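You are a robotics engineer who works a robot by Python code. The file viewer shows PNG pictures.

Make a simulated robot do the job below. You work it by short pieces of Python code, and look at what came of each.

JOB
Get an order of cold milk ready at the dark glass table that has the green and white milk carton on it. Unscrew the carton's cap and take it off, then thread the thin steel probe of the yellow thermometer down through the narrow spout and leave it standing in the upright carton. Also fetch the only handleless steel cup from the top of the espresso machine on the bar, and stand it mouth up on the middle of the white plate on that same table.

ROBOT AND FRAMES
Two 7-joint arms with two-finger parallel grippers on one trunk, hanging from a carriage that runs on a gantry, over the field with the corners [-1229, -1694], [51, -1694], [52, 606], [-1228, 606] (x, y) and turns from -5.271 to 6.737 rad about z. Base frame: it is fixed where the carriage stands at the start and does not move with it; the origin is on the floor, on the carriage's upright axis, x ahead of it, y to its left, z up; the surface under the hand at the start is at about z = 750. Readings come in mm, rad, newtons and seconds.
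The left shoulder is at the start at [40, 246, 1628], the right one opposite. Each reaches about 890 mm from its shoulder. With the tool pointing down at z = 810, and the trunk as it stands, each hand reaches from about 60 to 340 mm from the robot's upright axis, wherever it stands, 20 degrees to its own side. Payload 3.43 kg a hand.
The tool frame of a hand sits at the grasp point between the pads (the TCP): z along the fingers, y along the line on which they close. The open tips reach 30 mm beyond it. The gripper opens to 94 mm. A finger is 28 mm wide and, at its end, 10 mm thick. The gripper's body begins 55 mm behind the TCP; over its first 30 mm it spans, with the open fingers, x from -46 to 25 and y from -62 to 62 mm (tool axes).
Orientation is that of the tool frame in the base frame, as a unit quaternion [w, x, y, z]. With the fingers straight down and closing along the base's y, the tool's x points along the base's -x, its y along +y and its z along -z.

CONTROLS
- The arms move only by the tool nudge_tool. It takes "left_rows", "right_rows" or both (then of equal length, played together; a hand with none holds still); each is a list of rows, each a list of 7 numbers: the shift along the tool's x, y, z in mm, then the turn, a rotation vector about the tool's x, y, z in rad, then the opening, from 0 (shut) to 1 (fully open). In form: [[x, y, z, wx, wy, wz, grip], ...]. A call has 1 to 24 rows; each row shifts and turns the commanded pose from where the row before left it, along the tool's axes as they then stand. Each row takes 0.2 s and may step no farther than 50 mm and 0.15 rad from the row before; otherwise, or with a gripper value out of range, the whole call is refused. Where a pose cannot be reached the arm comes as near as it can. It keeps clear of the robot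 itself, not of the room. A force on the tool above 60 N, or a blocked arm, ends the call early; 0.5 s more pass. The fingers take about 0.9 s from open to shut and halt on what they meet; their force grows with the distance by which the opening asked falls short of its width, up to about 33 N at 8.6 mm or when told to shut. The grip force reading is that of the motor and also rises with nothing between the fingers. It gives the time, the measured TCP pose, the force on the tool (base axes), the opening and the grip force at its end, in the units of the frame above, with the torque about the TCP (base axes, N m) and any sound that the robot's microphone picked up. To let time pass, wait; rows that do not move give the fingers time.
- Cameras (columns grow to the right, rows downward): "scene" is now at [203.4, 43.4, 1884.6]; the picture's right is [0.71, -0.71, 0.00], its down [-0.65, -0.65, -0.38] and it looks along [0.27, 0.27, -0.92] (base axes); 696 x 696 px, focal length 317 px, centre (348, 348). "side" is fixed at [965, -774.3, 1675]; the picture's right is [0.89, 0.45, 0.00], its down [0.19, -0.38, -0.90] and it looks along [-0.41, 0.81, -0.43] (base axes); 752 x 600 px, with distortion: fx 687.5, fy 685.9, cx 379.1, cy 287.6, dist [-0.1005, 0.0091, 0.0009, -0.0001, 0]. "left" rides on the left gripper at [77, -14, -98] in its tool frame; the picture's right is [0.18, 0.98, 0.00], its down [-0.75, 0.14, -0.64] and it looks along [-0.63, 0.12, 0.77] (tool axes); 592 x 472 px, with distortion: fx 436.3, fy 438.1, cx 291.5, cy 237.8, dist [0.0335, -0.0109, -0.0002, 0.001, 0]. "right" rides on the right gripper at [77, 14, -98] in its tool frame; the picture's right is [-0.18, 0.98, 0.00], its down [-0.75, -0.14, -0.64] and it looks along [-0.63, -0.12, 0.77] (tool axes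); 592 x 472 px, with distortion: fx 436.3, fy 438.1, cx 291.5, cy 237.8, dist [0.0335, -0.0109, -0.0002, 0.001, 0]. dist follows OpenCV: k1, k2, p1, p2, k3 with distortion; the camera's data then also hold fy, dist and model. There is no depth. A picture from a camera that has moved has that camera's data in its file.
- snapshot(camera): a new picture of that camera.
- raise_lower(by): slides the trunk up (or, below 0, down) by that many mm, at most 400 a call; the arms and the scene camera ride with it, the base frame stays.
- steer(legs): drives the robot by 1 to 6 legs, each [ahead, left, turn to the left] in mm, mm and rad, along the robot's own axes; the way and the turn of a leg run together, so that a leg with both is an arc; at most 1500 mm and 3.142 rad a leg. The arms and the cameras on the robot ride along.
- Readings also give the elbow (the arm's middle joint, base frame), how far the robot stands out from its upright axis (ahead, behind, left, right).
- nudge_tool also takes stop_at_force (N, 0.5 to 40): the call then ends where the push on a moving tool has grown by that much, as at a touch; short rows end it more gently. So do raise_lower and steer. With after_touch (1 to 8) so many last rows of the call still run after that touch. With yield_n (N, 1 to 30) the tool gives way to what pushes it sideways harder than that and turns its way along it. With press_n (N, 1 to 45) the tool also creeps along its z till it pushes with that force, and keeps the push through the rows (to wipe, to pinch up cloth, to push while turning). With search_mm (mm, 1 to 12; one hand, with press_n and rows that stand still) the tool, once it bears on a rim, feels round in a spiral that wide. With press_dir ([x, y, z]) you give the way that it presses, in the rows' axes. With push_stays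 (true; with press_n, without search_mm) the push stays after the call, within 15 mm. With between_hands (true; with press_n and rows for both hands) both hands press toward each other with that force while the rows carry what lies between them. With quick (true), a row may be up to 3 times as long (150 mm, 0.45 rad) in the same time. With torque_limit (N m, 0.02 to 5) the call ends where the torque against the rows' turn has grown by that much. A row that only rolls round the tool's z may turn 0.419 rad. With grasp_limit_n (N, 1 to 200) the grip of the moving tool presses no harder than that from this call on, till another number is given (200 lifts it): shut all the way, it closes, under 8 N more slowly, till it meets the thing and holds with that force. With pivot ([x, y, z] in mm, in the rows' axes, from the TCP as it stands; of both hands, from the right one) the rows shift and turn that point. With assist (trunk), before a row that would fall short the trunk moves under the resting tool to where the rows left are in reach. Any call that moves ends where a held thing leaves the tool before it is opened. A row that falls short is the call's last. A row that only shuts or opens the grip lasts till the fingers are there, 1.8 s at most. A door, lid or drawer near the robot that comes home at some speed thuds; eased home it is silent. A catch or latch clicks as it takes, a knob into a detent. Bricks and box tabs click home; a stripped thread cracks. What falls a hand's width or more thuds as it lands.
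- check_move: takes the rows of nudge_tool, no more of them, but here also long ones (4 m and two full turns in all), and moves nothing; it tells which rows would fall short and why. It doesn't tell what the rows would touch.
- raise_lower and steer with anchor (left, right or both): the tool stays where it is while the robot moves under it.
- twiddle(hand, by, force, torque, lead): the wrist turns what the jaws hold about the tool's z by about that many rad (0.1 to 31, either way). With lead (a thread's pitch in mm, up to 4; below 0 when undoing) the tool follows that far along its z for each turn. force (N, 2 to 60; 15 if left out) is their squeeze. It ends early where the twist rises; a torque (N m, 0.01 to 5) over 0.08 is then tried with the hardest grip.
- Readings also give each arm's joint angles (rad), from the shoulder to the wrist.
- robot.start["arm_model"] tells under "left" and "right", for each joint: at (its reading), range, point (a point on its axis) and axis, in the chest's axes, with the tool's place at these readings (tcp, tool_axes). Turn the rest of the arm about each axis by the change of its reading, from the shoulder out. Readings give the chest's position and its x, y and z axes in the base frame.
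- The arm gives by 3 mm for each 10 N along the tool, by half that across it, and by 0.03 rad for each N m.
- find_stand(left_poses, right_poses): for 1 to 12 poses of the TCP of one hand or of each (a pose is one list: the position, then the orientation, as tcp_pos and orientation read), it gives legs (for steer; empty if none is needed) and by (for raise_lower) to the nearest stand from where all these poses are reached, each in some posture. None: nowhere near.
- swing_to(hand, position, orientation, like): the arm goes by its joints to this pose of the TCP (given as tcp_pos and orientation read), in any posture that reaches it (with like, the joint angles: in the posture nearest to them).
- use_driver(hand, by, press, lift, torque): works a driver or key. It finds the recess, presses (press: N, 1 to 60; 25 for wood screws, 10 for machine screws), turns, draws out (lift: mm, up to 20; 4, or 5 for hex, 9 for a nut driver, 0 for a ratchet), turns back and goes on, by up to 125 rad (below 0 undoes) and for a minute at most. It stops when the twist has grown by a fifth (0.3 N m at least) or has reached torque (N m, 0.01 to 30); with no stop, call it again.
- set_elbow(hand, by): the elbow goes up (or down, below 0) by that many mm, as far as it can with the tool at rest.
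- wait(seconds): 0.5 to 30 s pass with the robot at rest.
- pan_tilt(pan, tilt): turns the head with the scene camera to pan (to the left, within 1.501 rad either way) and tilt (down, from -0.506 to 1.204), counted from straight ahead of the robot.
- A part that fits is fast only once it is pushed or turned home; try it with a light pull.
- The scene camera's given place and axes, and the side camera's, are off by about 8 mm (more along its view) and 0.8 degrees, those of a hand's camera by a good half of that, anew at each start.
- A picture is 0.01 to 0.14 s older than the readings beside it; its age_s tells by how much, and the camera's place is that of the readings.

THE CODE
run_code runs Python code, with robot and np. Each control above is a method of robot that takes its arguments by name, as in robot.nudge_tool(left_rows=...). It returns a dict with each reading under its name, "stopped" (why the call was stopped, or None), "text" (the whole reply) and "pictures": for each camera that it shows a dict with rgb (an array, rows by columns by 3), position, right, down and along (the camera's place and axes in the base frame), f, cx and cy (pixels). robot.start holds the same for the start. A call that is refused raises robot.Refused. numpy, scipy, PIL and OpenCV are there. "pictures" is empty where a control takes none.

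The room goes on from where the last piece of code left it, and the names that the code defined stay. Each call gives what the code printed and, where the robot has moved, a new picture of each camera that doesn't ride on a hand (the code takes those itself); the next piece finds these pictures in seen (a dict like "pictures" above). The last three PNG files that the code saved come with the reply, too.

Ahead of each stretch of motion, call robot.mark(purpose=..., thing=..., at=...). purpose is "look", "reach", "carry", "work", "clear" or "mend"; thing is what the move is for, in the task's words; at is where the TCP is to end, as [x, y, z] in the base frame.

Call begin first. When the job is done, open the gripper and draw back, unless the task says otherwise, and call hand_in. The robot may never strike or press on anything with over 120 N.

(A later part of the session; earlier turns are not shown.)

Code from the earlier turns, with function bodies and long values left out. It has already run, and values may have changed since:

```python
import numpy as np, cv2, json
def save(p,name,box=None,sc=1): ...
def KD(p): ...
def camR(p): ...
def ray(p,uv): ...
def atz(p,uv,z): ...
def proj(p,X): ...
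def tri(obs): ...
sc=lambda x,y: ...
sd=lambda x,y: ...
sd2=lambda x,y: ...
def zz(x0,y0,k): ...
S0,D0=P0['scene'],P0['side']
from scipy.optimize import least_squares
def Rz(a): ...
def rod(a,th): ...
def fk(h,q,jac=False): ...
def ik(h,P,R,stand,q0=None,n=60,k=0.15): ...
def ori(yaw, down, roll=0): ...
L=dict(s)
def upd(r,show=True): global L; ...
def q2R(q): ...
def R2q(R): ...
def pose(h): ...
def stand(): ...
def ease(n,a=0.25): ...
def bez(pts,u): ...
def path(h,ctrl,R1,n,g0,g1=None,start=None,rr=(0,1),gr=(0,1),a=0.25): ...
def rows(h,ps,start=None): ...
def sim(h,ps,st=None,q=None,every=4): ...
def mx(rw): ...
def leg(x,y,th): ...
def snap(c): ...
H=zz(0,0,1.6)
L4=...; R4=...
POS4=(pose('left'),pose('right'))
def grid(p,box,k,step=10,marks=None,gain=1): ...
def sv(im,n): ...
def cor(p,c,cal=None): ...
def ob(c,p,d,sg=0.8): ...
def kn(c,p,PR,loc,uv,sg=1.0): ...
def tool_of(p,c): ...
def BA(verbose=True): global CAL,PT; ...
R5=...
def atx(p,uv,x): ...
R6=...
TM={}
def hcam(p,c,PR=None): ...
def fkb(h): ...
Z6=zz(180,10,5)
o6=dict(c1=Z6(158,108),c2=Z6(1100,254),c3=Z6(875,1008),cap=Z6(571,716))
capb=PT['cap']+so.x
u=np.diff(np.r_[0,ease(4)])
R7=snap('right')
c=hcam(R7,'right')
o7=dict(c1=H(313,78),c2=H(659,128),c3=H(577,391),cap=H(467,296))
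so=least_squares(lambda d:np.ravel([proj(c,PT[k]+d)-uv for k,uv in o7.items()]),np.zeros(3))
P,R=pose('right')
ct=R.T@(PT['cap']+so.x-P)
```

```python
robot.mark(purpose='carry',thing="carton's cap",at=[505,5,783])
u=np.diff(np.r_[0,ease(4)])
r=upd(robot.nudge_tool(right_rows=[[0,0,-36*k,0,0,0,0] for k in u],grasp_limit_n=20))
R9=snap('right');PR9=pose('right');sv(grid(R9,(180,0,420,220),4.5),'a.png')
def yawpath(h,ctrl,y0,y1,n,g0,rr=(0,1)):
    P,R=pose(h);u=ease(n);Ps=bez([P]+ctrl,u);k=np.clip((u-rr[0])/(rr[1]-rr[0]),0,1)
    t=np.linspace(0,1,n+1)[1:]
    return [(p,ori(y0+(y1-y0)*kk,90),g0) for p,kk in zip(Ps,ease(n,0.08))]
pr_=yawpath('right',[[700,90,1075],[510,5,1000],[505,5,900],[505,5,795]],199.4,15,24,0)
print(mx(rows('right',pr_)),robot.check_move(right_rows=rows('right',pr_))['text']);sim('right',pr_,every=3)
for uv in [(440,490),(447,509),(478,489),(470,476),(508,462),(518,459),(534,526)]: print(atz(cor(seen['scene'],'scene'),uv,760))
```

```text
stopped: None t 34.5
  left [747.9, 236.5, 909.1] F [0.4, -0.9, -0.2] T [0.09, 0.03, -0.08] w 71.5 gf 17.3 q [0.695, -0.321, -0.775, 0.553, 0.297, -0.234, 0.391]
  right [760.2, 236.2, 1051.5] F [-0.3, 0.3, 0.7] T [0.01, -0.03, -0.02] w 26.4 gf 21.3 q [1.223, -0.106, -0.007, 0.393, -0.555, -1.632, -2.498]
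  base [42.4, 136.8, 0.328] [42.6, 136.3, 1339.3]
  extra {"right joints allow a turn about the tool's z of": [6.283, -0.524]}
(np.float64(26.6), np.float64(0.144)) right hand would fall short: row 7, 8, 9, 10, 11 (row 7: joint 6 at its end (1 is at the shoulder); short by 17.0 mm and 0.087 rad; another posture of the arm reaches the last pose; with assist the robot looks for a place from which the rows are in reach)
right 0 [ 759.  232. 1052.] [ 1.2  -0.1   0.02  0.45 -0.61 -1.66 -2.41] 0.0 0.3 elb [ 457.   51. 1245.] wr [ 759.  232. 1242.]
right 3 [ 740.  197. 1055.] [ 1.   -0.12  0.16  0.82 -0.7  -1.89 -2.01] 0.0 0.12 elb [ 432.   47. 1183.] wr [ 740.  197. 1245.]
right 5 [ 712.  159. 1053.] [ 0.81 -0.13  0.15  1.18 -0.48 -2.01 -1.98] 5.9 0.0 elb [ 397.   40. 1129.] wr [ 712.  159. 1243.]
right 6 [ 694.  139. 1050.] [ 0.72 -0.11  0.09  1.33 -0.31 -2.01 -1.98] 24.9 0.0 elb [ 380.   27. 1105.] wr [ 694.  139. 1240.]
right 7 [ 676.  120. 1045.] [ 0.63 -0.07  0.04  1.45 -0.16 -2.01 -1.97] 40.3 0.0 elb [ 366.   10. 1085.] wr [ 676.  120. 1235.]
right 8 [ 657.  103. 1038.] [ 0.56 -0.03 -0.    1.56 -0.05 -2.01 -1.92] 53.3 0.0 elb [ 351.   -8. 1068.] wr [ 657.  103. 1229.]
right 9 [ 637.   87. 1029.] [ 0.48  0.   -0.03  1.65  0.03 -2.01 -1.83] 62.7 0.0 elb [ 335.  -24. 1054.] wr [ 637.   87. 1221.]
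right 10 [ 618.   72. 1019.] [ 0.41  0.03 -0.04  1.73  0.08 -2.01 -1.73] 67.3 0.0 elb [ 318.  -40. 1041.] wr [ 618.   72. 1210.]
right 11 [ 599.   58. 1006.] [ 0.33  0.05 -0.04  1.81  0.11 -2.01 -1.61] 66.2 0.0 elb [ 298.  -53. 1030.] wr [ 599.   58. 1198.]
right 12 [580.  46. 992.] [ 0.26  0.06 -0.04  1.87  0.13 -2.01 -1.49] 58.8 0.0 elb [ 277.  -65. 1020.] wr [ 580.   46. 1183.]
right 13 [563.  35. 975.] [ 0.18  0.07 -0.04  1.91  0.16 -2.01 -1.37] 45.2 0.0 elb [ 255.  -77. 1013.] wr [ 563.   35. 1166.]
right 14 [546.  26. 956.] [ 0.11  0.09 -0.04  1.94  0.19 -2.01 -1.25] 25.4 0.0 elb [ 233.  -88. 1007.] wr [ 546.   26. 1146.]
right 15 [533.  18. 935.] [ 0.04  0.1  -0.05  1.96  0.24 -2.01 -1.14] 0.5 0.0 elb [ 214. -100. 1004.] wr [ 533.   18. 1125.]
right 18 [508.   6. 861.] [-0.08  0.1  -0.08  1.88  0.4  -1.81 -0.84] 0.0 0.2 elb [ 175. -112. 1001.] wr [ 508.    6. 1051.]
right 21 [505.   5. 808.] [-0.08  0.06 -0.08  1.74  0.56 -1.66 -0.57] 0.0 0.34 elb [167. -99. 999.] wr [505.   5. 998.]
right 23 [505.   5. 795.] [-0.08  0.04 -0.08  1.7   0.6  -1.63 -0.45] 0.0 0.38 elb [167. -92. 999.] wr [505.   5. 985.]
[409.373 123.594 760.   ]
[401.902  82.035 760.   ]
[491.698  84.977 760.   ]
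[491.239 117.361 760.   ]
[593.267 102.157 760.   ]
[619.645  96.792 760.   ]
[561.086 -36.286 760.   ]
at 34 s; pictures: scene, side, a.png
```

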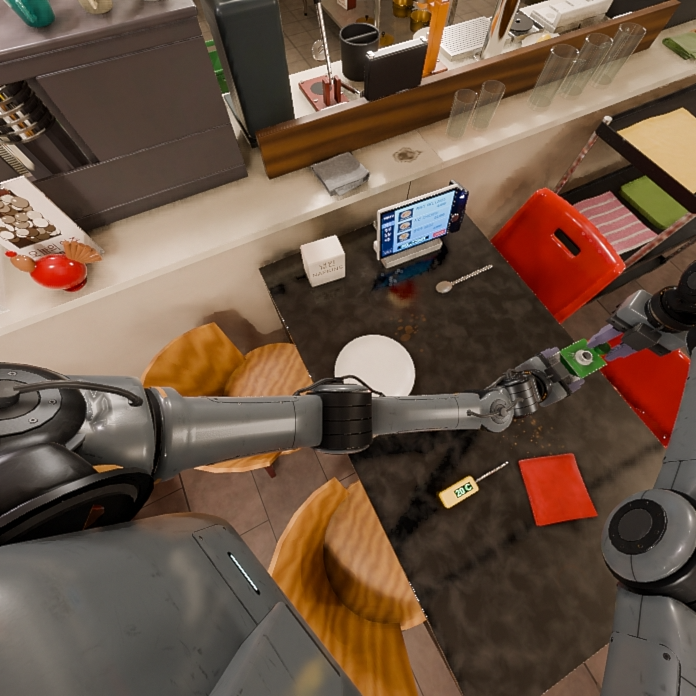

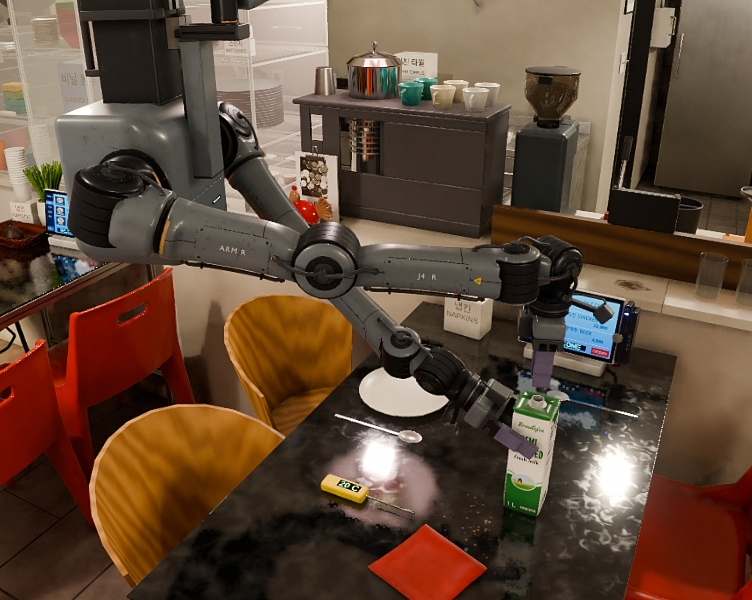

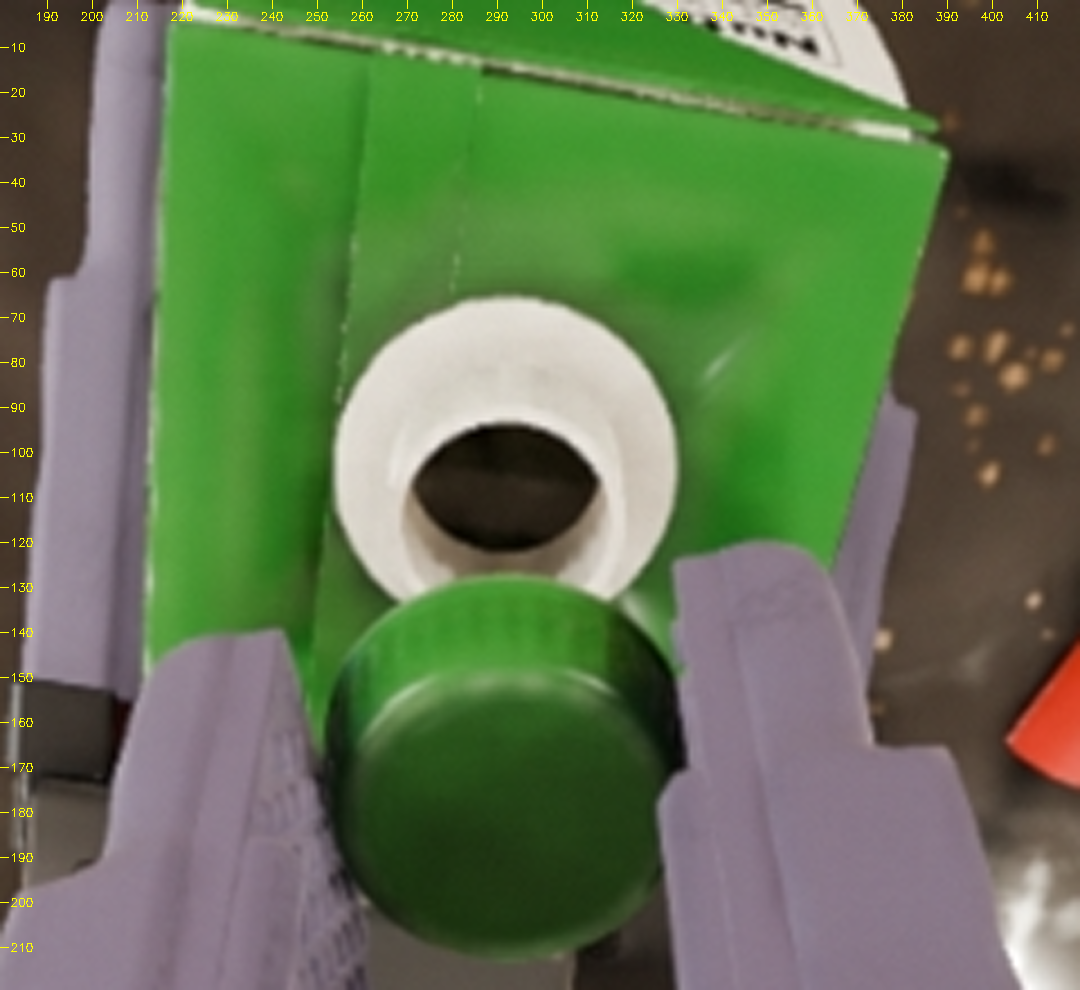

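```python
pr_=yawpath('right',[[770,60,1055],[680,0,940],[500,5,880],[500,5,794]],199.4,15,24,0)
ck=robot.check_move(right_rows=rows('right',pr_))['text']
print(mx(rows('right',pr_)),ck);sim('right',pr_,every=3)
if ck.startswith('every'):
    r=upd(robot.nudge_tool(right_rows=rows('right',pr_)))
    if not r['stopped']:
        r=upd(robot.nudge_tool(right_rows=[[0,0,3,0,0,0,0]]*2+[[0,0,2,0,0,0,0]]*6,stop_at_force=2.5))
    R10=snap('right');save(R10,'a.png',None,1.6)
```

```text
(np.float64(26.5), np.float64(0.144)) every row is in reach
right 0 [ 760.  232. 1052.] [ 1.2  -0.1   0.01  0.43 -0.59 -1.65 -2.43] 0.0 0.31 elb [ 458.   51. 1248.] wr [ 760.  232. 1242.]
right 3 [ 760.  192. 1049.] [ 1.07 -0.07  0.11  0.67 -0.64 -1.78 -2.05] 0.0 0.22 elb [ 449.   37. 1206.] wr [ 760.  192. 1239.]
right 6 [ 745.  122. 1031.] [ 0.85 -0.05  0.18  1.03 -0.52 -1.92 -1.86] 0.0 0.09 elb [ 417.   15. 1140.] wr [ 745.  122. 1221.]
right 9 [705.  65. 994.] [ 0.61 -0.01  0.15  1.34 -0.24 -1.96 -1.73] 0.0 0.05 elb [ 369.  -16. 1080.] wr [ 705.   65. 1184.]
right 12 [649.  31. 950.] [ 0.38  0.04  0.08  1.56  0.02 -1.95 -1.51] 0.0 0.06 elb [ 311.  -50. 1037.] wr [ 649.   31. 1140.]
right 15 [587.  13. 903.] [ 0.16  0.08  0.01  1.72  0.24 -1.89 -1.21] 0.0 0.11 elb [ 249.  -81. 1011.] wr [ 587.   13. 1093.]
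right 18 [528.   6. 852.] [-0.02  0.09 -0.06  1.8   0.42 -1.78 -0.89] 0.0 0.22 elb [ 191. -103. 1001.] wr [ 528.    6. 1042.]
right 21 [502.   5. 807.] [-0.09  0.06 -0.09  1.74  0.58 -1.66 -0.59] 0.0 0.35 elb [ 165. -100.  999.] wr [502.   5. 997.]
right 23 [500.   5. 794.] [-0.09  0.04 -0.08  1.71  0.62 -1.62 -0.47] 0.0 0.38 elb [164. -93. 999.] wr [500.   5. 984.]
stopped: None t 39.7
  left [748.0, 236.4, 909.1] F [0.2, -1.0, -0.4] T [0.09, -0.04, 0.02] w 71.5 gf 17.4 q [0.696, -0.323, -0.775, 0.548, 0.297, -0.23, 0.391]
  right [499.5, 4.9, 795.1] F [0.5, -0.4, 0.5] T [0.02, -0.01, 0.01] w 26.4 gf 22.0 q [-0.108, 0.03, -0.047, 1.723, 0.426, -1.623, -0.305]
  base [42.4, 136.8, 0.328] [42.7, 136.3, 1339.8]
  extra {"right joints allow a turn about the tool's z of": [4.014, -4.014]}
stopped: stopped in row 8 (right hand): the force on the tool changed by as much as was asked; the commanded pose now lies on the row's line, as far along as the tool got t 41.7
  left [748.0, 236.4, 909.1] F [0.1, -1.1, -0.6] T [0.04, -0.04, 0.0] w 71.5 gf 16.7 q [0.696, -0.323, -0.775, 0.548, 0.297, -0.23, 0.391]
  right [500.4, 4.8, 781.7] F [-0.6, 0.3, 0.9] T [0.0, 0.0, 0.03] w 26.4 gf 22.5 q [-0.101, 0.01, -0.028, 1.681, 0.414, -1.585, -0.319]
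  base [42.4, 136.8, 0.328] [42.7, 136.3, 1339.8]
  extra {"right joints allow a turn about the tool's z of": [4.189, -4.189], 'stopped in row 8 (right hand)': "the force on the tool changed by as much as was asked; the commanded pose now lies on the row's line, as far along as the tool got"}
at 42 s; pictures: scene, side, a.png
```

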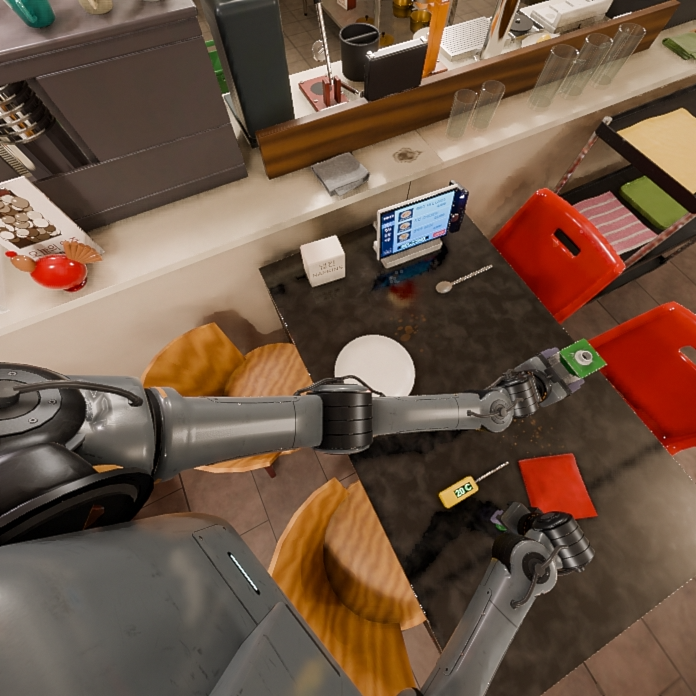

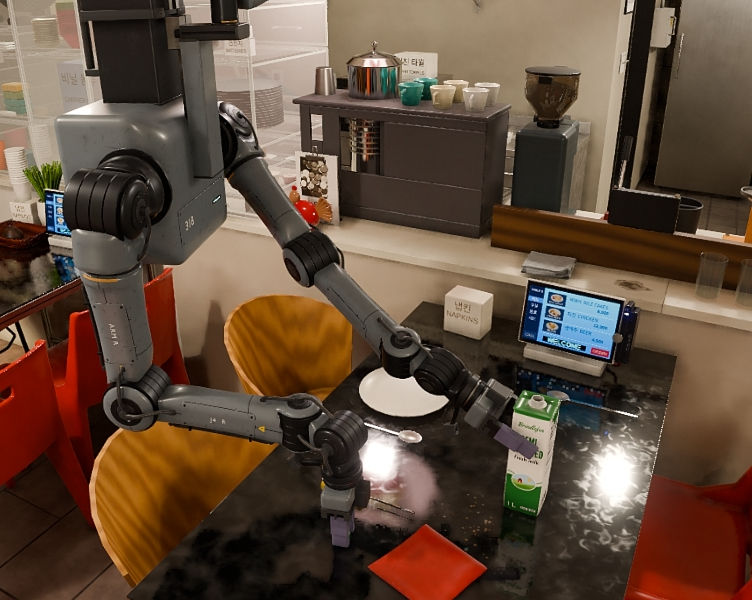

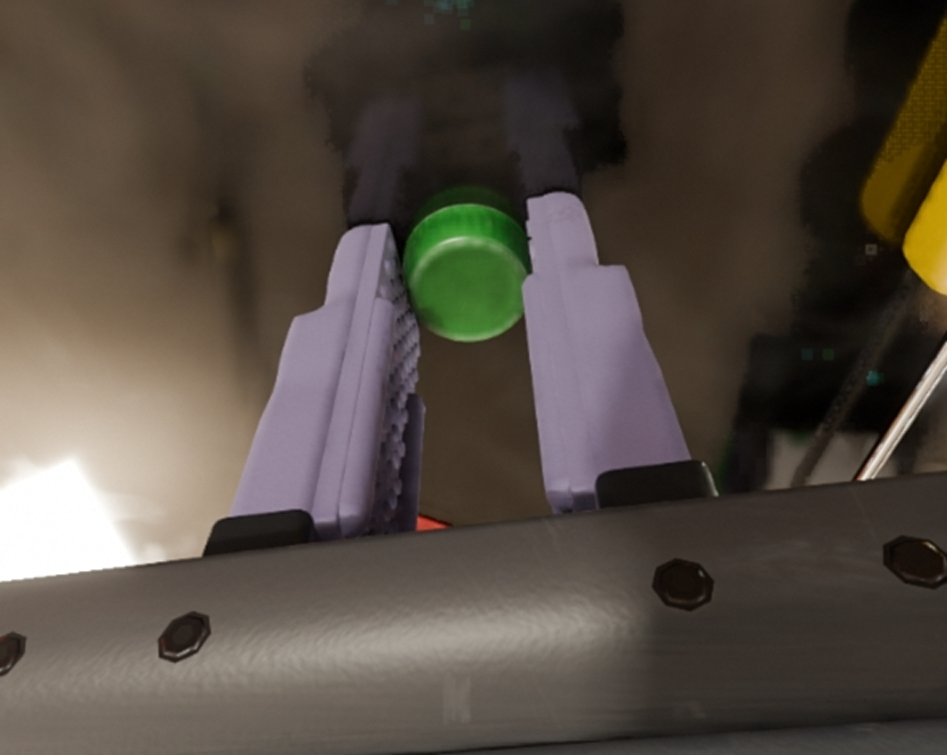

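```python
BETA=60
for b in (55,60,65):
    c=hcam(R10,'right',(np.array([440,105.5,785.]),ori(0,b)));print(b,proj(c,[[492,105.5,759],[591,106,759],[611,106,759]]).ravel())
robot.mark(purpose='clear',thing="carton's cap",at=[500,5,810])
P,R=pose('right')
ps=path('right',[[500,5,850],[440,90,845],[424,105.5,813]],ori(0,BETA),11,0.5,0.7,rr=(0.12,0.95),gr=(0.2,0.8))
rw=rows('right',ps);ck=robot.check_move(right_rows=rw)['text'];print(mx(rw),ck);sim('right',ps,every=3)
if ck.startswith('every'):
    r=upd(robot.nudge_tool(right_rows=[[0,0,0,0,0,0,0.5]]),False)
    robot.mark(purpose='reach',thing="yellow thermometer",at=[440,105.5,785])
    r=upd(robot.nudge_tool(right_rows=rows('right',ps)))
    R11=snap('right');PR11=pose('right');save(R11,'a.png',None,1.6)
```

```text
55 [304.576 199.493 323.67  252.144 325.895 258.7  ]
60 [306.456 211.579 326.611 273.233 329.    281.008]
65 [308.262 223.656 329.507 294.556 332.074 303.633]
(np.float64(18.7), np.float64(0.081)) every row is in reach
right 0 [500.   5. 787.] [-0.1   0.02 -0.03  1.7   0.42 -1.6  -0.31] 0.0 0.41 elb [ 158.  -90. 1000.] wr [501.   6. 977.]
right 3 [486.  25. 826.] [-0.19  0.09 -0.17  1.89  0.49 -1.57 -0.17] 0.0 0.44 elb [ 136. -119. 1002.] wr [ 462.   23. 1014.]
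right 6 [453.  69. 835.] [-0.21  0.34 -0.57  1.99  0.67 -1.38  0.22] 0.0 0.52 elb [ 151. -189. 1016.] wr [ 389.   66. 1014.]
right 9 [426. 103. 817.] [ 0.12  0.55 -1.24  1.91  1.05 -1.3   0.57] 0.0 0.42 elb [ 254. -213. 1039.] wr [331. 103. 981.]
right 10 [424. 106. 813.] [ 0.14  0.56 -1.27  1.9   1.02 -1.3   0.63] 0.0 0.45 elb [ 259. -213. 1041.] wr [329. 106. 978.]
stopped: None t 45.2
  left [748.1, 236.4, 909.1] F [-0.3, -1.7, -0.2] T [0.04, -0.07, -0.01] w 71.5 gf 17.3 q [0.696, -0.323, -0.775, 0.548, 0.297, -0.232, 0.391]
  right [422.6, 104.3, 813.2] F [0.0, -0.3, -0.3] T [-0.01, 0.0, 0.01] w 65.3 gf 0.1 q [-0.024, 0.435, -1.072, 1.885, 1.148, -1.196, 0.307]
  base [42.4, 136.8, 0.328] [42.7, 136.3, 1339.8]
  extra {"right joints allow a turn about the tool's z of": [2.269, -6.283]}
at 45 s; pictures: scene, side, a.png
```

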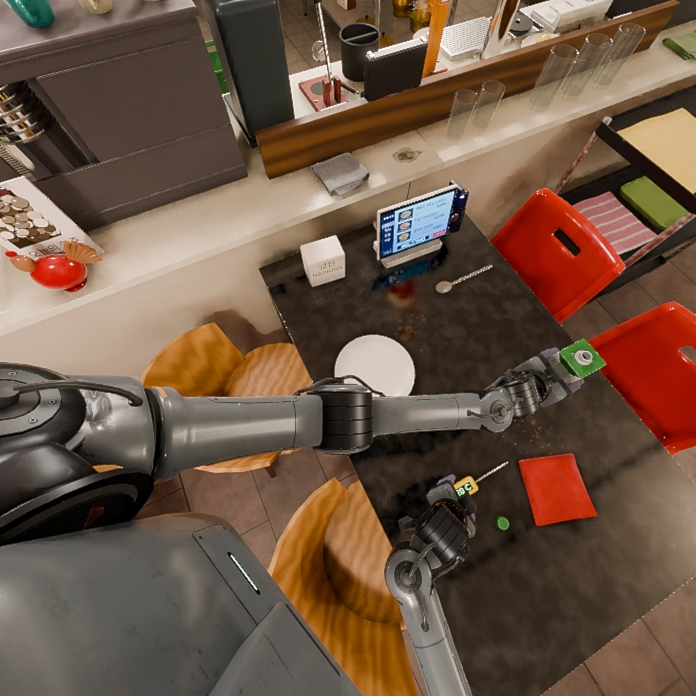

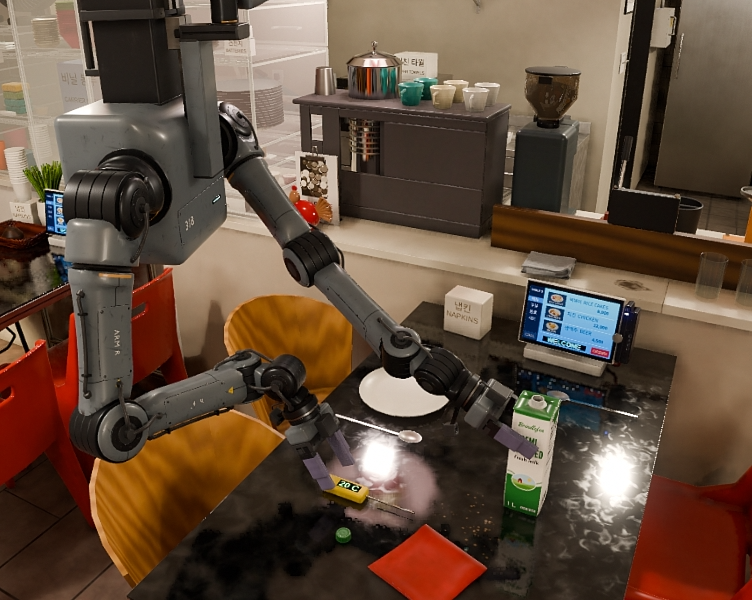

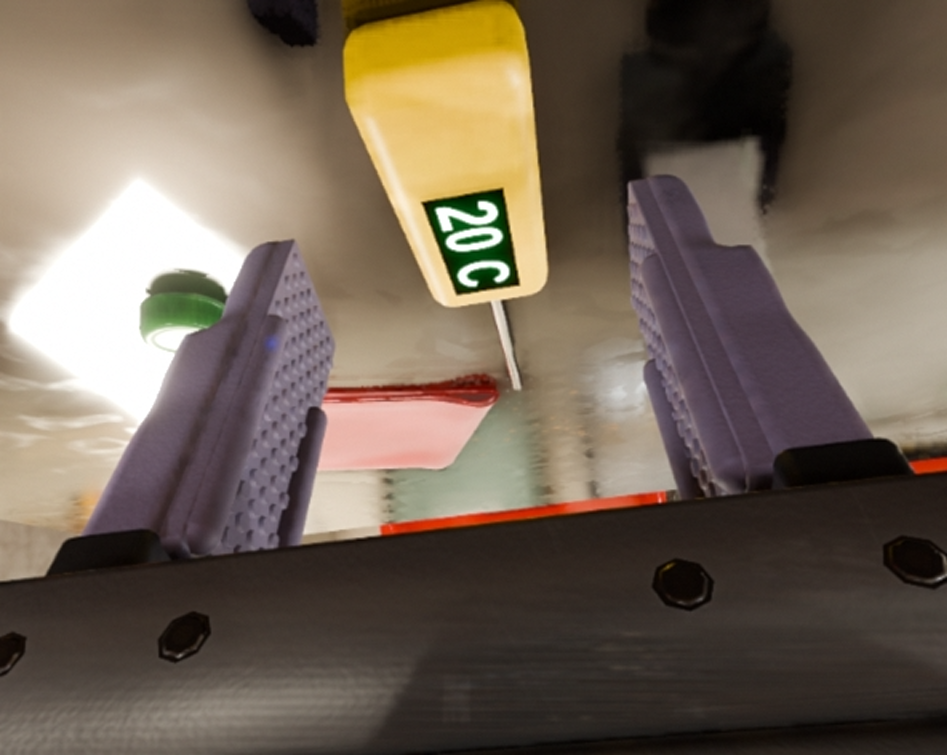

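```python
c=hcam(R11,'right',PR11);D=cor(D0,'side')
print('tip',tri([(c,H(518,389)),(D,sd(435,605))]),tri([(c,H(518,389)),(D,sd(435,605)),(cor(S0,'scene'),sc(645,540))]))
for z in (764,766,768):
  print(z,[atz(c,H(*uv),z).round(1) for uv in [(346,98),(434,297),(531,75),(548,275),(490,302),(435,58)]])
print('rear bottom',atz(c,H(430,9),751))
print('probe',atz(c,H(496,303),759),atz(c,H(518,389),759))
print('disp',[tri([(c,H(*a)),(D,sd(*b))]) for a,b in [((421,201),(163,510)),((503,188),(179,487)),((519,285),(251,512)),((456,296),(236,537))]])
print(PR11,fkb('right'))
```

```text
tip (array([591.241, 105.1  , 760.816]), [0.6, 0.6]) (array([590.632, 105.574, 760.602]), [0.8, 0.8, 0.8])
764 [array([408.5,  87.9, 764. ]), array([491.2,  88.3, 764. ]), array([411.6, 122.3, 764. ]), array([489. , 122.3, 764. ]), array([500.2, 104. , 764. ]), array([403.3, 105.8, 764. ])]
766 [array([406.4,  88.5, 766. ]), array([487.3,  88.9, 766. ]), array([409.5, 122.1, 766. ]), array([485.3, 122.2, 766. ]), array([496.2, 104.3, 766. ]), array([401.4, 106. , 766. ])]
768 [array([404.3,  89.1, 768. ]), array([483.5,  89.4, 768. ]), array([407.3, 122. , 768. ]), array([481.5, 122. , 768. ]), array([492.2, 104.5, 768. ]), array([399.4, 106.2, 768. ])]
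rear bottom [404.848 105.668 751.   ]
probe [511.522 105.185 759.   ] [597.664 105.323 759.   ]
disp [(array([433.823,  95.465, 770.284]), [0.8, 0.8]), (array([433.05 , 113.695, 771.601]), [0.3, 0.3]), (array([477.655, 113.704, 771.525]), [0.1, 0.1]), (array([479.146,  95.306, 770.252]), [1.2, 1.2])]
(array([422.6, 104.3, 813.2]), array([[-0.865, -0.005,  0.502],
       [-0.003,  1.   ,  0.005],
       [-0.502,  0.003, -0.865]])) (array([420.108, 105.192, 812.692]), array([[-0.864, -0.005,  0.503],
       [-0.003,  1.   ,  0.005],
       [-0.503,  0.003, -0.864]]))
at 45 s; pictures: none, as the robot has not moved
```

```python
robot.mark(purpose='reach',thing="yellow thermometer",at=[440,105.3,785.5])
ps=path('right',[[440,105.2,785.7]],ori(0,BETA),5,0.7,0.55)
r=upd(robot.nudge_tool(right_rows=rows('right',ps)))
if not r['stopped'] and np.linalg.norm(L['right_wrist_force'])<3:
    r=upd(robot.nudge_tool(right_rows=[[0,0,0,0,0,0,0]],grasp_limit_n=25))
R12=snap('right');PR12=pose('right');save(R12,'a.png',None,1.6)
TIP=PR12[1].T@(np.array([591,105.3,760.5])-PR12[0]);print(TIP,proj(hcam(R12,'right'),[591,105.3,760.5])*1.6)
def segd(p,a,b):
    a=np.array(a,float);b=np.array(b,float);t=np.clip((p-a)@(b-a)/((b-a)@(b-a)),0,1);return np.linalg.norm(p-a-t*(b-a))
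Pl,Rl=pose('left');wl=Pl-190*Rl[:,2]
caps=[(L['left_elbow'],wl,55),(wl,Pl-55*Rl[:,2],70),(Pl-55*Rl[:,2],Pl+20*Rl[:,2],60),([760,237,750],[760,237,945],45),(Pl+Rl@[77,-14,-98],Pl+Rl@[30,-14,-140],35)]
def clear(ps):
    out=[]
    for p,R,g in ps:
        t=p+R@TIP;out.append((round(min(segd(q,a,b)-r_ for a,b,r_ in caps for q in(t,(t+p)/2))),round(t[2])))
    return out
for psi in (55,65):
  Ri=ori(psi,90-BETA,180);Pi=np.array([760.3,236.6,1010])-Ri@TIP
  ps=path('right',[[440,70,950],[560,-20,1130],[760,80,1200],Pi+[0,0,25],Pi],Ri,24,0,rr=(0.08,0.9),a=0.2)
  rw=rows('right',ps);print(psi,Pi,mx(rw),robot.check_move(right_rows=rw)['text']);print(clear(ps));sim('right',ps,every=4)
```

```text
stopped: None t 46.6
  left [748.0, 236.4, 909.1] F [-0.2, 0.2, -0.6] T [0.02, -0.01, -0.01] w 71.5 gf 16.5 q [0.696, -0.323, -0.775, 0.548, 0.297, -0.23, 0.391]
  right [440.1, 106.8, 785.3] F [-0.2, 0.1, -1.0] T [0.0, 0.02, -0.01] w 53.5 gf 0.1 q [-0.079, 0.389, -0.932, 1.794, 0.902, -1.127, 0.433]
  base [42.4, 136.8, 0.328] [42.7, 136.3, 1339.8]
  extra {"right joints allow a turn about the tool's z of": [1.92, -6.283]}
stopped: None t 47.8
  left [748.0, 236.4, 909.1] F [0.4, -0.9, -0.5] T [0.08, -0.05, -0.02] w 71.5 gf 16.4 q [0.696, -0.323, -0.775, 0.548, 0.297, -0.23, 0.391]
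  right [440.1, 107.0, 785.0] F [-0.1, 0.8, 0.1] T [0.01, 0.0, 0.0] w 33.0 gf 21.8 q [-0.077, 0.387, -0.935, 1.791, 0.911, -1.131, 0.431]
  base [42.4, 136.8, 0.328] [42.7, 136.3, 1339.8]
  extra {'left_mean force': [-0.28, -1.13, 0.1], 'right_mean force': [0.06, -0.12, -0.27], "right joints allow a turn about the tool's z of": [1.92, -6.283]}
[-118.223   -0.739   96.937] [519.779 440.36 ]
55 [ 746.658  215.83  1160.852] (np.float64(31.0), np.float64(0.151)) right hand would fall short: row 13, 14, 15, 16, 17, 18, 19, 20, 21, 22, 23, 24 (row 13: the arm would meet the robot's body; short by 18.0 mm and 0.087 rad; another posture of the arm reaches the last pose; with assist the robot looks for a place from which the rows are in reach)
[(132, 766), (126, 778), (119, 796), (119, 817), (129, 836), (139, 855), (137, 872), (137, 888), (137, 903), (139, 917), (140, 931), (140, 944), (140, 956), (138, 969), (135, 980), (120, 991), (102, 1002), (82, 1011), (63, 1019), (48, 1025), (41, 1025), (32, 1021), (25, 1015), (20, 1010)]
right 0 [440. 106. 791.] [-0.06  0.41 -0.96  1.81  0.93 -1.15  0.44] 0.0 0.54 elb [ 195. -189. 1018.] wr [345. 106. 955.]
right 4 [453.  84. 873.] [-0.08  0.51 -0.82  2.09  0.86 -1.38  0.58] 0.0 0.42 elb [ 203. -223. 1032.] wr [ 369.   74. 1043.]
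right 8 [504.  58. 983.] [-0.12  0.08 -0.19  2.26  0.76 -1.75  0.48] 0.0 0.25 elb [ 157. -106. 1000.] wr [ 444.    7. 1155.]
right 12 [ 582.   57. 1078.] [ 0.24 -0.12  0.14  2.14  0.72 -2.01  0.77] 19.4 0.0 elb [ 254.  -14. 1020.] wr [ 527.  -39. 1232.]
right 13 [ 605.   62. 1098.] [ 0.34 -0.18  0.22  2.09  0.68 -2.01  0.88] 25.1 0.0 elb [ 276.   12. 1035.] wr [ 547.  -43. 1246.]
right 14 [ 628.   70. 1117.] [ 0.43 -0.22  0.28  2.03  0.68 -2.01  0.98] 20.7 0.0 elb [ 296.   32. 1050.] wr [ 567.  -43. 1257.]
right 15 [ 651.   82. 1134.] [ 0.51 -0.24  0.3   1.96  0.74 -2.01  1.06] 7.6 0.0 elb [ 315.   46. 1066.] wr [ 585.  -39. 1265.]
right 16 [ 674.   97. 1149.] [ 0.59 -0.27  0.32  1.88  0.83 -1.98  1.11] 0.0 0.03 elb [ 331.   59. 1083.] wr [ 602.  -30. 1271.]
right 19 [ 732.  162. 1175.] [ 0.86 -0.4   0.5   1.64  1.22 -1.68  1.03] 54.5 0.0 elb [ 367.  112. 1154.] wr [ 642.    2. 1274.]
right 20 [ 742.  185. 1176.] [ 0.93 -0.4   0.58  1.58  1.23 -1.59  0.97] 115.8 0.0 elb [ 380.  114. 1171.] wr [ 656.   -6. 1278.]
right 21 [ 746.  203. 1172.] [ 0.95 -0.4   0.63  1.58  1.15 -1.52  1.01] 169.8 0.0 elb [ 383.  114. 1176.] wr [ 662.  -16. 1279.]
right 22 [ 747.  214. 1166.] [ 0.94 -0.4   0.64  1.59  1.07 -1.5   1.08] 203.0 0.0 elb [ 381.  113. 1173.] wr [ 663.  -22. 1277.]
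right 23 [ 747.  216. 1161.] [ 0.93 -0.4   0.65  1.6   1.01 -1.49  1.12] 215.5 0.0 elb [ 379.  112. 1169.] wr [ 663.  -25. 1274.]
65 [ 750.472  213.776 1160.852] (np.float64(31.0), np.float64(0.144)) right hand would fall short: row 12, 13, 14, 15, 16, 17, 19, 22, 23 (row 12: the arm would meet the robot's body; short by 24.0 mm and 0.105 rad; another posture of the arm reaches the last pose; with assist the robot looks for a place from which the rows are in reach)
[(132, 766), (126, 778), (119, 796), (118, 816), (128, 835), (138, 853), (136, 870), (135, 886), (135, 901), (136, 915), (137, 928), (137, 942), (137, 954), (135, 967), (131, 979), (116, 990), (98, 1001), (79, 1011), (61, 1019), (47, 1025), (41, 1025), (32, 1021), (25, 1015), (20, 1010)]
right 0 [440. 106. 791.] [-0.06  0.41 -0.96  1.81  0.93 -1.15  0.44] 0.0 0.54 elb [ 195. -189. 1018.] wr [345. 106. 955.]
right 4 [453.  84. 873.] [-0.08  0.51 -0.81  2.09  0.85 -1.4   0.56] 0.0 0.42 elb [ 203. -222. 1032.] wr [ 371.   74. 1044.]
right 8 [504.  58. 983.] [-0.09  0.09 -0.19  2.24  0.75 -1.81  0.46] 0.0 0.19 elb [ 168. -109. 1001.] wr [ 452.    8. 1159.]
right 10 [ 541.   53. 1033.] [ 0.09 -0.01 -0.    2.19  0.73 -2.01  0.56] 4.8 0.0 elb [ 216.  -61. 1005.] wr [ 498.  -21. 1202.]
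right 11 [ 561.   54. 1056.] [ 0.18 -0.1   0.12  2.15  0.63 -2.01  0.66] 35.5 0.0 elb [ 238.  -26. 1014.] wr [ 521.  -32. 1221.]
right 12 [ 583.   57. 1078.] [ 0.29 -0.18  0.23  2.1   0.54 -2.01  0.78] 54.9 0.0 elb [ 262.    8. 1028.] wr [ 543.  -41. 1237.]
right 13 [ 606.   62. 1098.] [ 0.4  -0.24  0.33  2.04  0.48 -2.01  0.89] 63.4 0.0 elb [ 286.   34. 1046.] wr [ 565.  -47. 1251.]
right 14 [ 629.   70. 1117.] [ 0.5  -0.28  0.4   1.97  0.46 -2.01  0.99] 60.8 0.0 elb [ 307.   53. 1066.] wr [ 587.  -49. 1261.]
right 15 [ 652.   81. 1134.] [ 0.59 -0.31  0.45  1.9   0.49 -2.01  1.08] 48.0 0.0 elb [ 326.   68. 1084.] wr [ 607.  -46. 1269.]
right 16 [ 675.   96. 1149.] [ 0.67 -0.33  0.47  1.82  0.56 -2.01  1.15] 26.5 0.0 elb [ 341.   78. 1101.] wr [ 626.  -39. 1274.]
right 19 [ 734.  161. 1175.] [ 0.88 -0.4   0.55  1.57  1.01 -1.83  1.11] 10.4 0.0 elb [ 371.  112. 1158.] wr [ 666.    6. 1271.]
right 20 [ 745.  183. 1176.] [ 0.95 -0.4   0.58  1.48  1.11 -1.76  1.  ] 32.8 0.0 elb [ 382.  115. 1175.] wr [ 678.   18. 1272.]
right 21 [ 749.  201. 1172.] [ 1.   -0.4   0.63  1.42  1.18 -1.69  0.91] 63.8 0.0 elb [ 389.  116. 1188.] wr [ 686.   19. 1270.]
right 22 [ 750.  211. 1166.] [ 1.03 -0.4   0.68  1.39  1.21 -1.64  0.86] 91.0 0.0 elb [ 394.  116. 1195.] wr [ 690.   15. 1265.]
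right 23 [ 750.  214. 1161.] [ 1.03 -0.4   0.7   1.38  1.22 -1.63  0.83] 101.3 0.0 elb [ 395.  116. 1197.] wr [ 690.   11. 1261.]
at 48 s; pictures: scene, side, a.png
```

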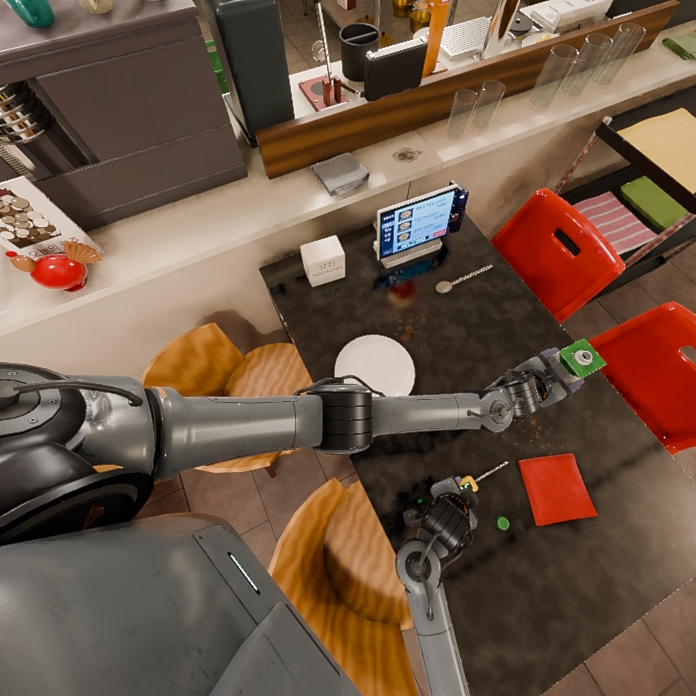

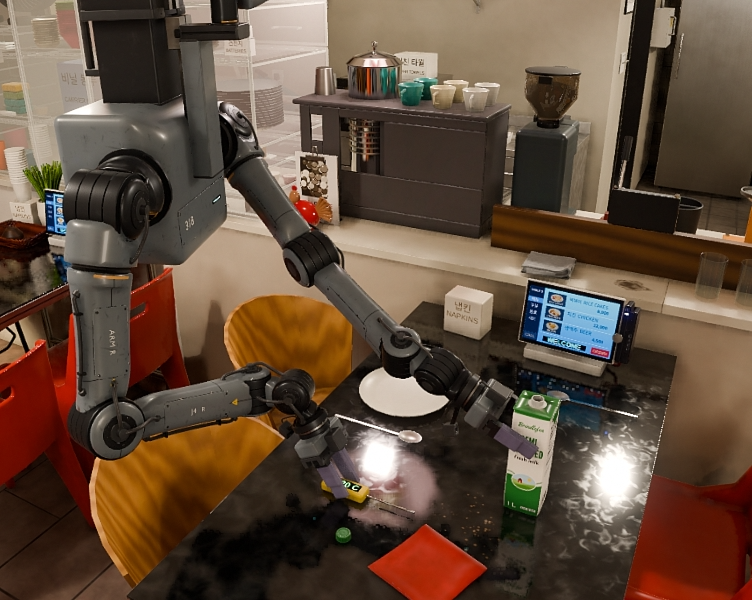

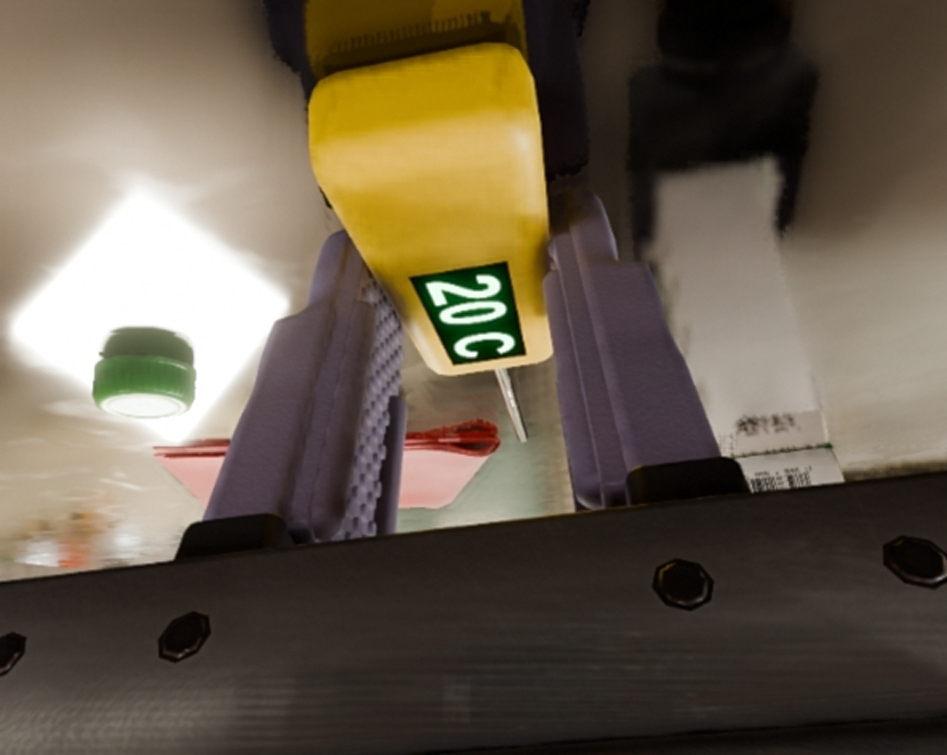

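```python
def angpath(P0_,ctrl,a0,a1,n,g,a=0.2,ar=0.1):
    Ps=bez([P0_]+ctrl,ease(n,a));a0=np.array(a0,float);a1=np.array(a1,float)
    return [(p,ori(*(a0+(a1-a0)*k)),g) for p,k in zip(Ps,ease(n,ar))]
P,R=pose('right')
for psi in (45,55):
  Ri=ori(psi,90-BETA,180);Pi=np.array([760.3,236.6,1008])-Ri@TIP
  am=(0,52,-28);Pm=np.array([490,40,900.])
  p1=angpath(P,[[440,107,850],Pm],(0,60,0),am,7,0,ar=0.45)
  p2=angpath(Pm,[[580,-60,1020],[740,-20,1200],Pi+[0,-30,35],Pi],am,(psi,30,-180),24,0,ar=0.05)
  r1=rows('right',p1);r2=rows('right',p2,start=p1[-1][:2]);allp=p1+p2
  sub=allp[1::2]+[allp[-1]]
  print(psi,mx(r1),mx(r2),robot.check_move(right_rows=rows('right',sub+[(Pi-[0,0,60],Ri,0),(Pi-[0,0,120],Ri,0)]))['text']);print(clear(allp));sim('right',allp+[(Pi-[0,0,120],Ri,0)],every=4)
```

```text
45 (np.float64(25.6), np.float64(0.117)) (np.float64(26.4), np.float64(0.144)) every row is in reach
[(124, 772), (105, 799), (89, 825), (80, 848), (79, 867), (85, 882), (86, 888), (80, 890), (70, 895), (62, 902), (54, 913), (49, 927), (45, 941), (42, 954), (40, 966), (40, 978), (40, 989), (42, 1000), (43, 1010), (44, 1018), (45, 1025), (45, 1031), (45, 1035), (43, 1038), (41, 1038), (38, 1036), (35, 1031), (31, 1025), (28, 1017), (21, 1011), (18, 1008)]
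right 0 [440. 106. 796.] [-0.04  0.42 -0.98  1.82  0.95 -1.17  0.41] 0.0 0.52 elb [ 201. -192. 1020.] wr [344. 106. 960.]
right 4 [472.  64. 880.] [ 0.35  0.78 -1.42  2.08  1.03 -1.37  0.34] 0.0 0.43 elb [ 320. -259. 1096.] wr [ 359.   64. 1032.]
right 8 [498.  32. 910.] [ 0.16  0.93 -1.1   2.19  0.6  -1.29  0.28] 0.0 0.32 elb [ 290. -309. 1120.] wr [ 377.   26. 1057.]
right 12 [549.  -1. 976.] [-0.16  0.9  -0.29  2.27 -0.45 -1.15  0.28] 0.0 0.24 elb [ 239. -331. 1119.] wr [ 421.  -25. 1114.]
right 16 [ 617.   -4. 1056.] [ 0.17  1.01 -0.24  2.21 -0.97 -0.9   0.2 ] 0.0 0.31 elb [ 309. -332. 1162.] wr [ 485.  -48. 1185.]
right 20 [ 681.   36. 1128.] [ 0.64  1.04 -0.52  2.05 -1.02 -0.72 -0.25] 0.0 0.44 elb [ 377. -310. 1206.] wr [ 549.  -29. 1248.]
right 24 [ 728.  119. 1171.] [ 0.98  0.89 -0.8   1.84 -0.95 -0.63 -0.82] 0.0 0.52 elb [ 433. -256. 1230.] wr [ 599.   32. 1281.]
right 28 [ 743.  206. 1167.] [ 1.13  0.76 -1.03  1.68 -0.73 -0.54 -1.42] 0.0 0.74 elb [ 461. -208. 1241.] wr [ 623.   97. 1266.]
right 31 [ 743.  219. 1039.] [ 0.98  0.73 -1.22  1.54 -0.33 -0.42 -1.84] 0.0 0.97 elb [ 445. -201. 1196.] wr [ 627.  102. 1134.]
55 (np.float64(25.6), np.float64(0.117)) (np.float64(26.4), np.float64(0.151)) every row is in reach
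[(124, 772), (105, 799), (89, 825), (80, 848), (79, 867), (85, 882), (86, 888), (80, 890), (69, 895), (60, 902), (52, 913), (46, 927), (42, 940), (39, 953), (37, 966), (37, 978), (38, 989), (39, 1000), (41, 1009), (43, 1018), (44, 1025), (45, 1031), (44, 1035), (43, 1037), (41, 1038), (37, 1036), (34, 1031), (30, 1025), (28, 1018), (22, 1011), (18, 1008)]
right 0 [440. 106. 796.] [-0.04  0.42 -0.98  1.82  0.95 -1.17  0.41] 0.0 0.52 elb [ 201. -192. 1020.] wr [344. 106. 960.]
right 4 [472.  64. 880.] [ 0.35  0.78 -1.42  2.08  1.03 -1.37  0.34] 0.0 0.43 elb [ 320. -259. 1096.] wr [ 359.   64. 1032.]
right 8 [498.  32. 910.] [ 0.14  0.93 -1.06  2.19  0.58 -1.28  0.28] 0.0 0.32 elb [ 286. -310. 1119.] wr [ 377.   24. 1057.]
right 12 [549.  -1. 975.] [-0.14  0.95 -0.31  2.27 -0.48 -1.09  0.33] 0.0 0.24 elb [ 249. -340. 1134.] wr [ 423.  -30. 1114.]
right 16 [ 617.   -4. 1056.] [ 0.18  1.1  -0.3   2.2  -0.87 -0.8   0.15] 0.0 0.31 elb [ 311. -348. 1187.] wr [ 489.  -58. 1185.]
right 20 [ 682.   35. 1128.] [ 0.62  1.08 -0.51  2.03 -0.97 -0.59 -0.36] 0.0 0.48 elb [ 370. -319. 1213.] wr [ 557.  -44. 1247.]
right 24 [ 730.  117. 1171.] [ 0.97  0.92 -0.77  1.8  -0.92 -0.47 -0.95] 0.0 0.54 elb [ 428. -264. 1232.] wr [ 614.   13. 1281.]
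right 28 [ 746.  203. 1167.] [ 1.12  0.78 -1.01  1.62 -0.74 -0.34 -1.55] 0.0 0.72 elb [ 459. -214. 1243.] wr [ 645.   77. 1266.]
right 31 [ 747.  216. 1039.] [ 0.98  0.73 -1.17  1.46 -0.41 -0.2  -1.94] 0.0 1.05 elb [ 446. -203. 1199.] wr [ 652.   81. 1134.]
at 48 s; pictures: scene, side
```

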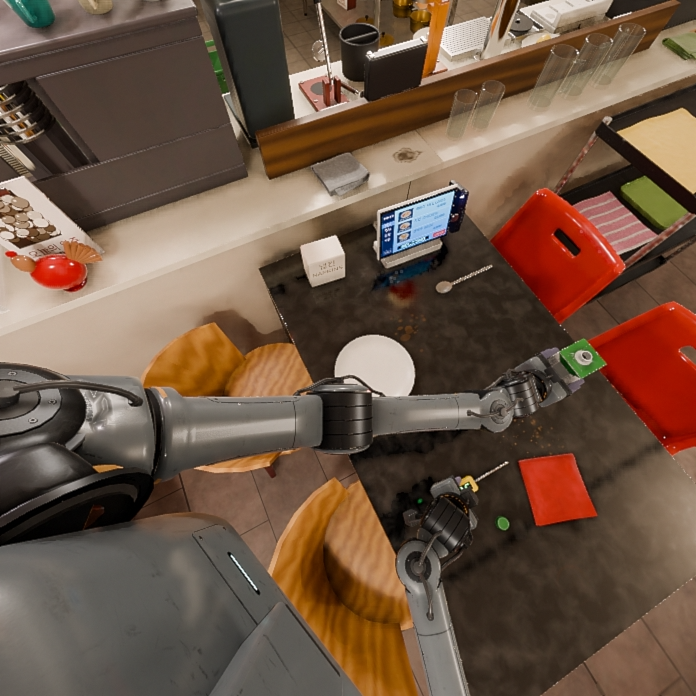

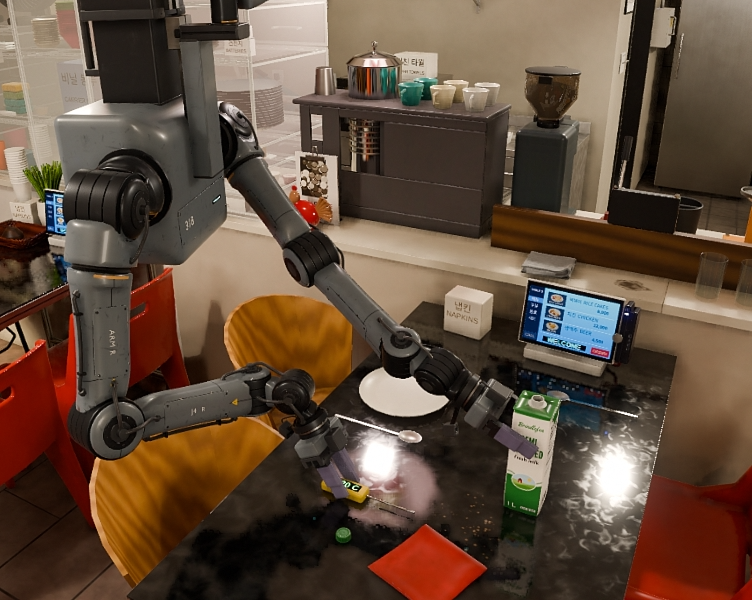

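```python
psi=50;Ri=ori(psi,90-BETA,180);SP=np.array([760.3,236.6,986.]);Pi=SP+[0,0,22]-Ri@TIP
robot.mark(purpose='carry',thing="yellow thermometer",at=[float(v) for v in Pi.round()])
am=(0,52,-28);Pm=np.array([490,35,900.])
p1=angpath(pose('right')[0],[[440,107,850],Pm],(0,60,0),am,7,0,ar=0.45)
r=upd(robot.nudge_tool(right_rows=rows('right',p1)))
R13=snap('right');save(R13,'a.png',None,1.6)
def shift(pa,pb,box):
    t=pa['rgb'][box[1]:box[3],box[0]:box[2]];m=cv2.matchTemplate(pb['rgb'],t,cv2.TM_CCOEFF_NORMED);_,v,_,l=cv2.minMaxLoc(m);return l[0]-box[0],l[1]-box[1],v
sh=shift(R12,R13,(262,165,328,228));print(sh)
if not r['stopped'] and abs(sh[0])<=3 and abs(sh[1])<=3 and L['right_grip_width']>30:
    p2=angpath(pose('right')[0],[[580,-70,1020],[740,-25,1200],Pi+[0,-30,35],Pi],am,(psi,30,-180),24,0,ar=0.04)
    rw=rows('right',p2);print(mx(rw))
    r=upd(robot.nudge_tool(right_rows=rw))
    R14=snap('right');PR14=pose('right');save(R14,'b.png',None,1.6);print(shift(R12,R14,(262,165,328,228)))
```

```text
stopped: None t 49.8
  left [748.0, 236.4, 909.1] F [0.2, -0.2, 0.3] T [0.08, 0.03, 0.02] w 71.5 gf 16.9 q [0.696, -0.323, -0.775, 0.55, 0.297, -0.232, 0.391]
  right [488.5, 33.9, 901.4] F [0.0, -0.9, -0.8] T [0.02, 0.03, 0.0] w 32.9 gf 21.9 q [0.086, 0.778, -1.072, 2.149, 1.042, -1.292, -0.009]
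  base [42.4, 136.8, 0.328] [42.6, 136.4, 1339.7]
  extra {"right joints allow a turn about the tool's z of": [3.142, -6.109]}
(0, 0, 0.9754827618598938)
(np.float64(26.7), np.float64(0.147))
stopped: None t 55.0
  left [747.9, 236.4, 909.1] F [0.3, 0.1, -0.2] T [0.06, 0.03, 0.0] w 71.5 gf 16.9 q [0.698, -0.325, -0.775, 0.545, 0.297, -0.229, 0.391]
  right [747.0, 215.3, 1155.8] F [-0.8, 0.6, -0.6] T [-0.02, 0.02, -0.02] w 32.9 gf 21.3 q [0.885, 0.62, -0.663, 1.602, -0.82, -0.508, -1.922]
  base [42.4, 136.8, 0.328] [44.4, 136.5, 1340.4]
  extra {"right joints allow a turn about the tool's z of": [4.189, -1.396]}
(0, 0, 0.9361605644226074)
at 55 s; pictures: scene, side, a.png, b.png
```

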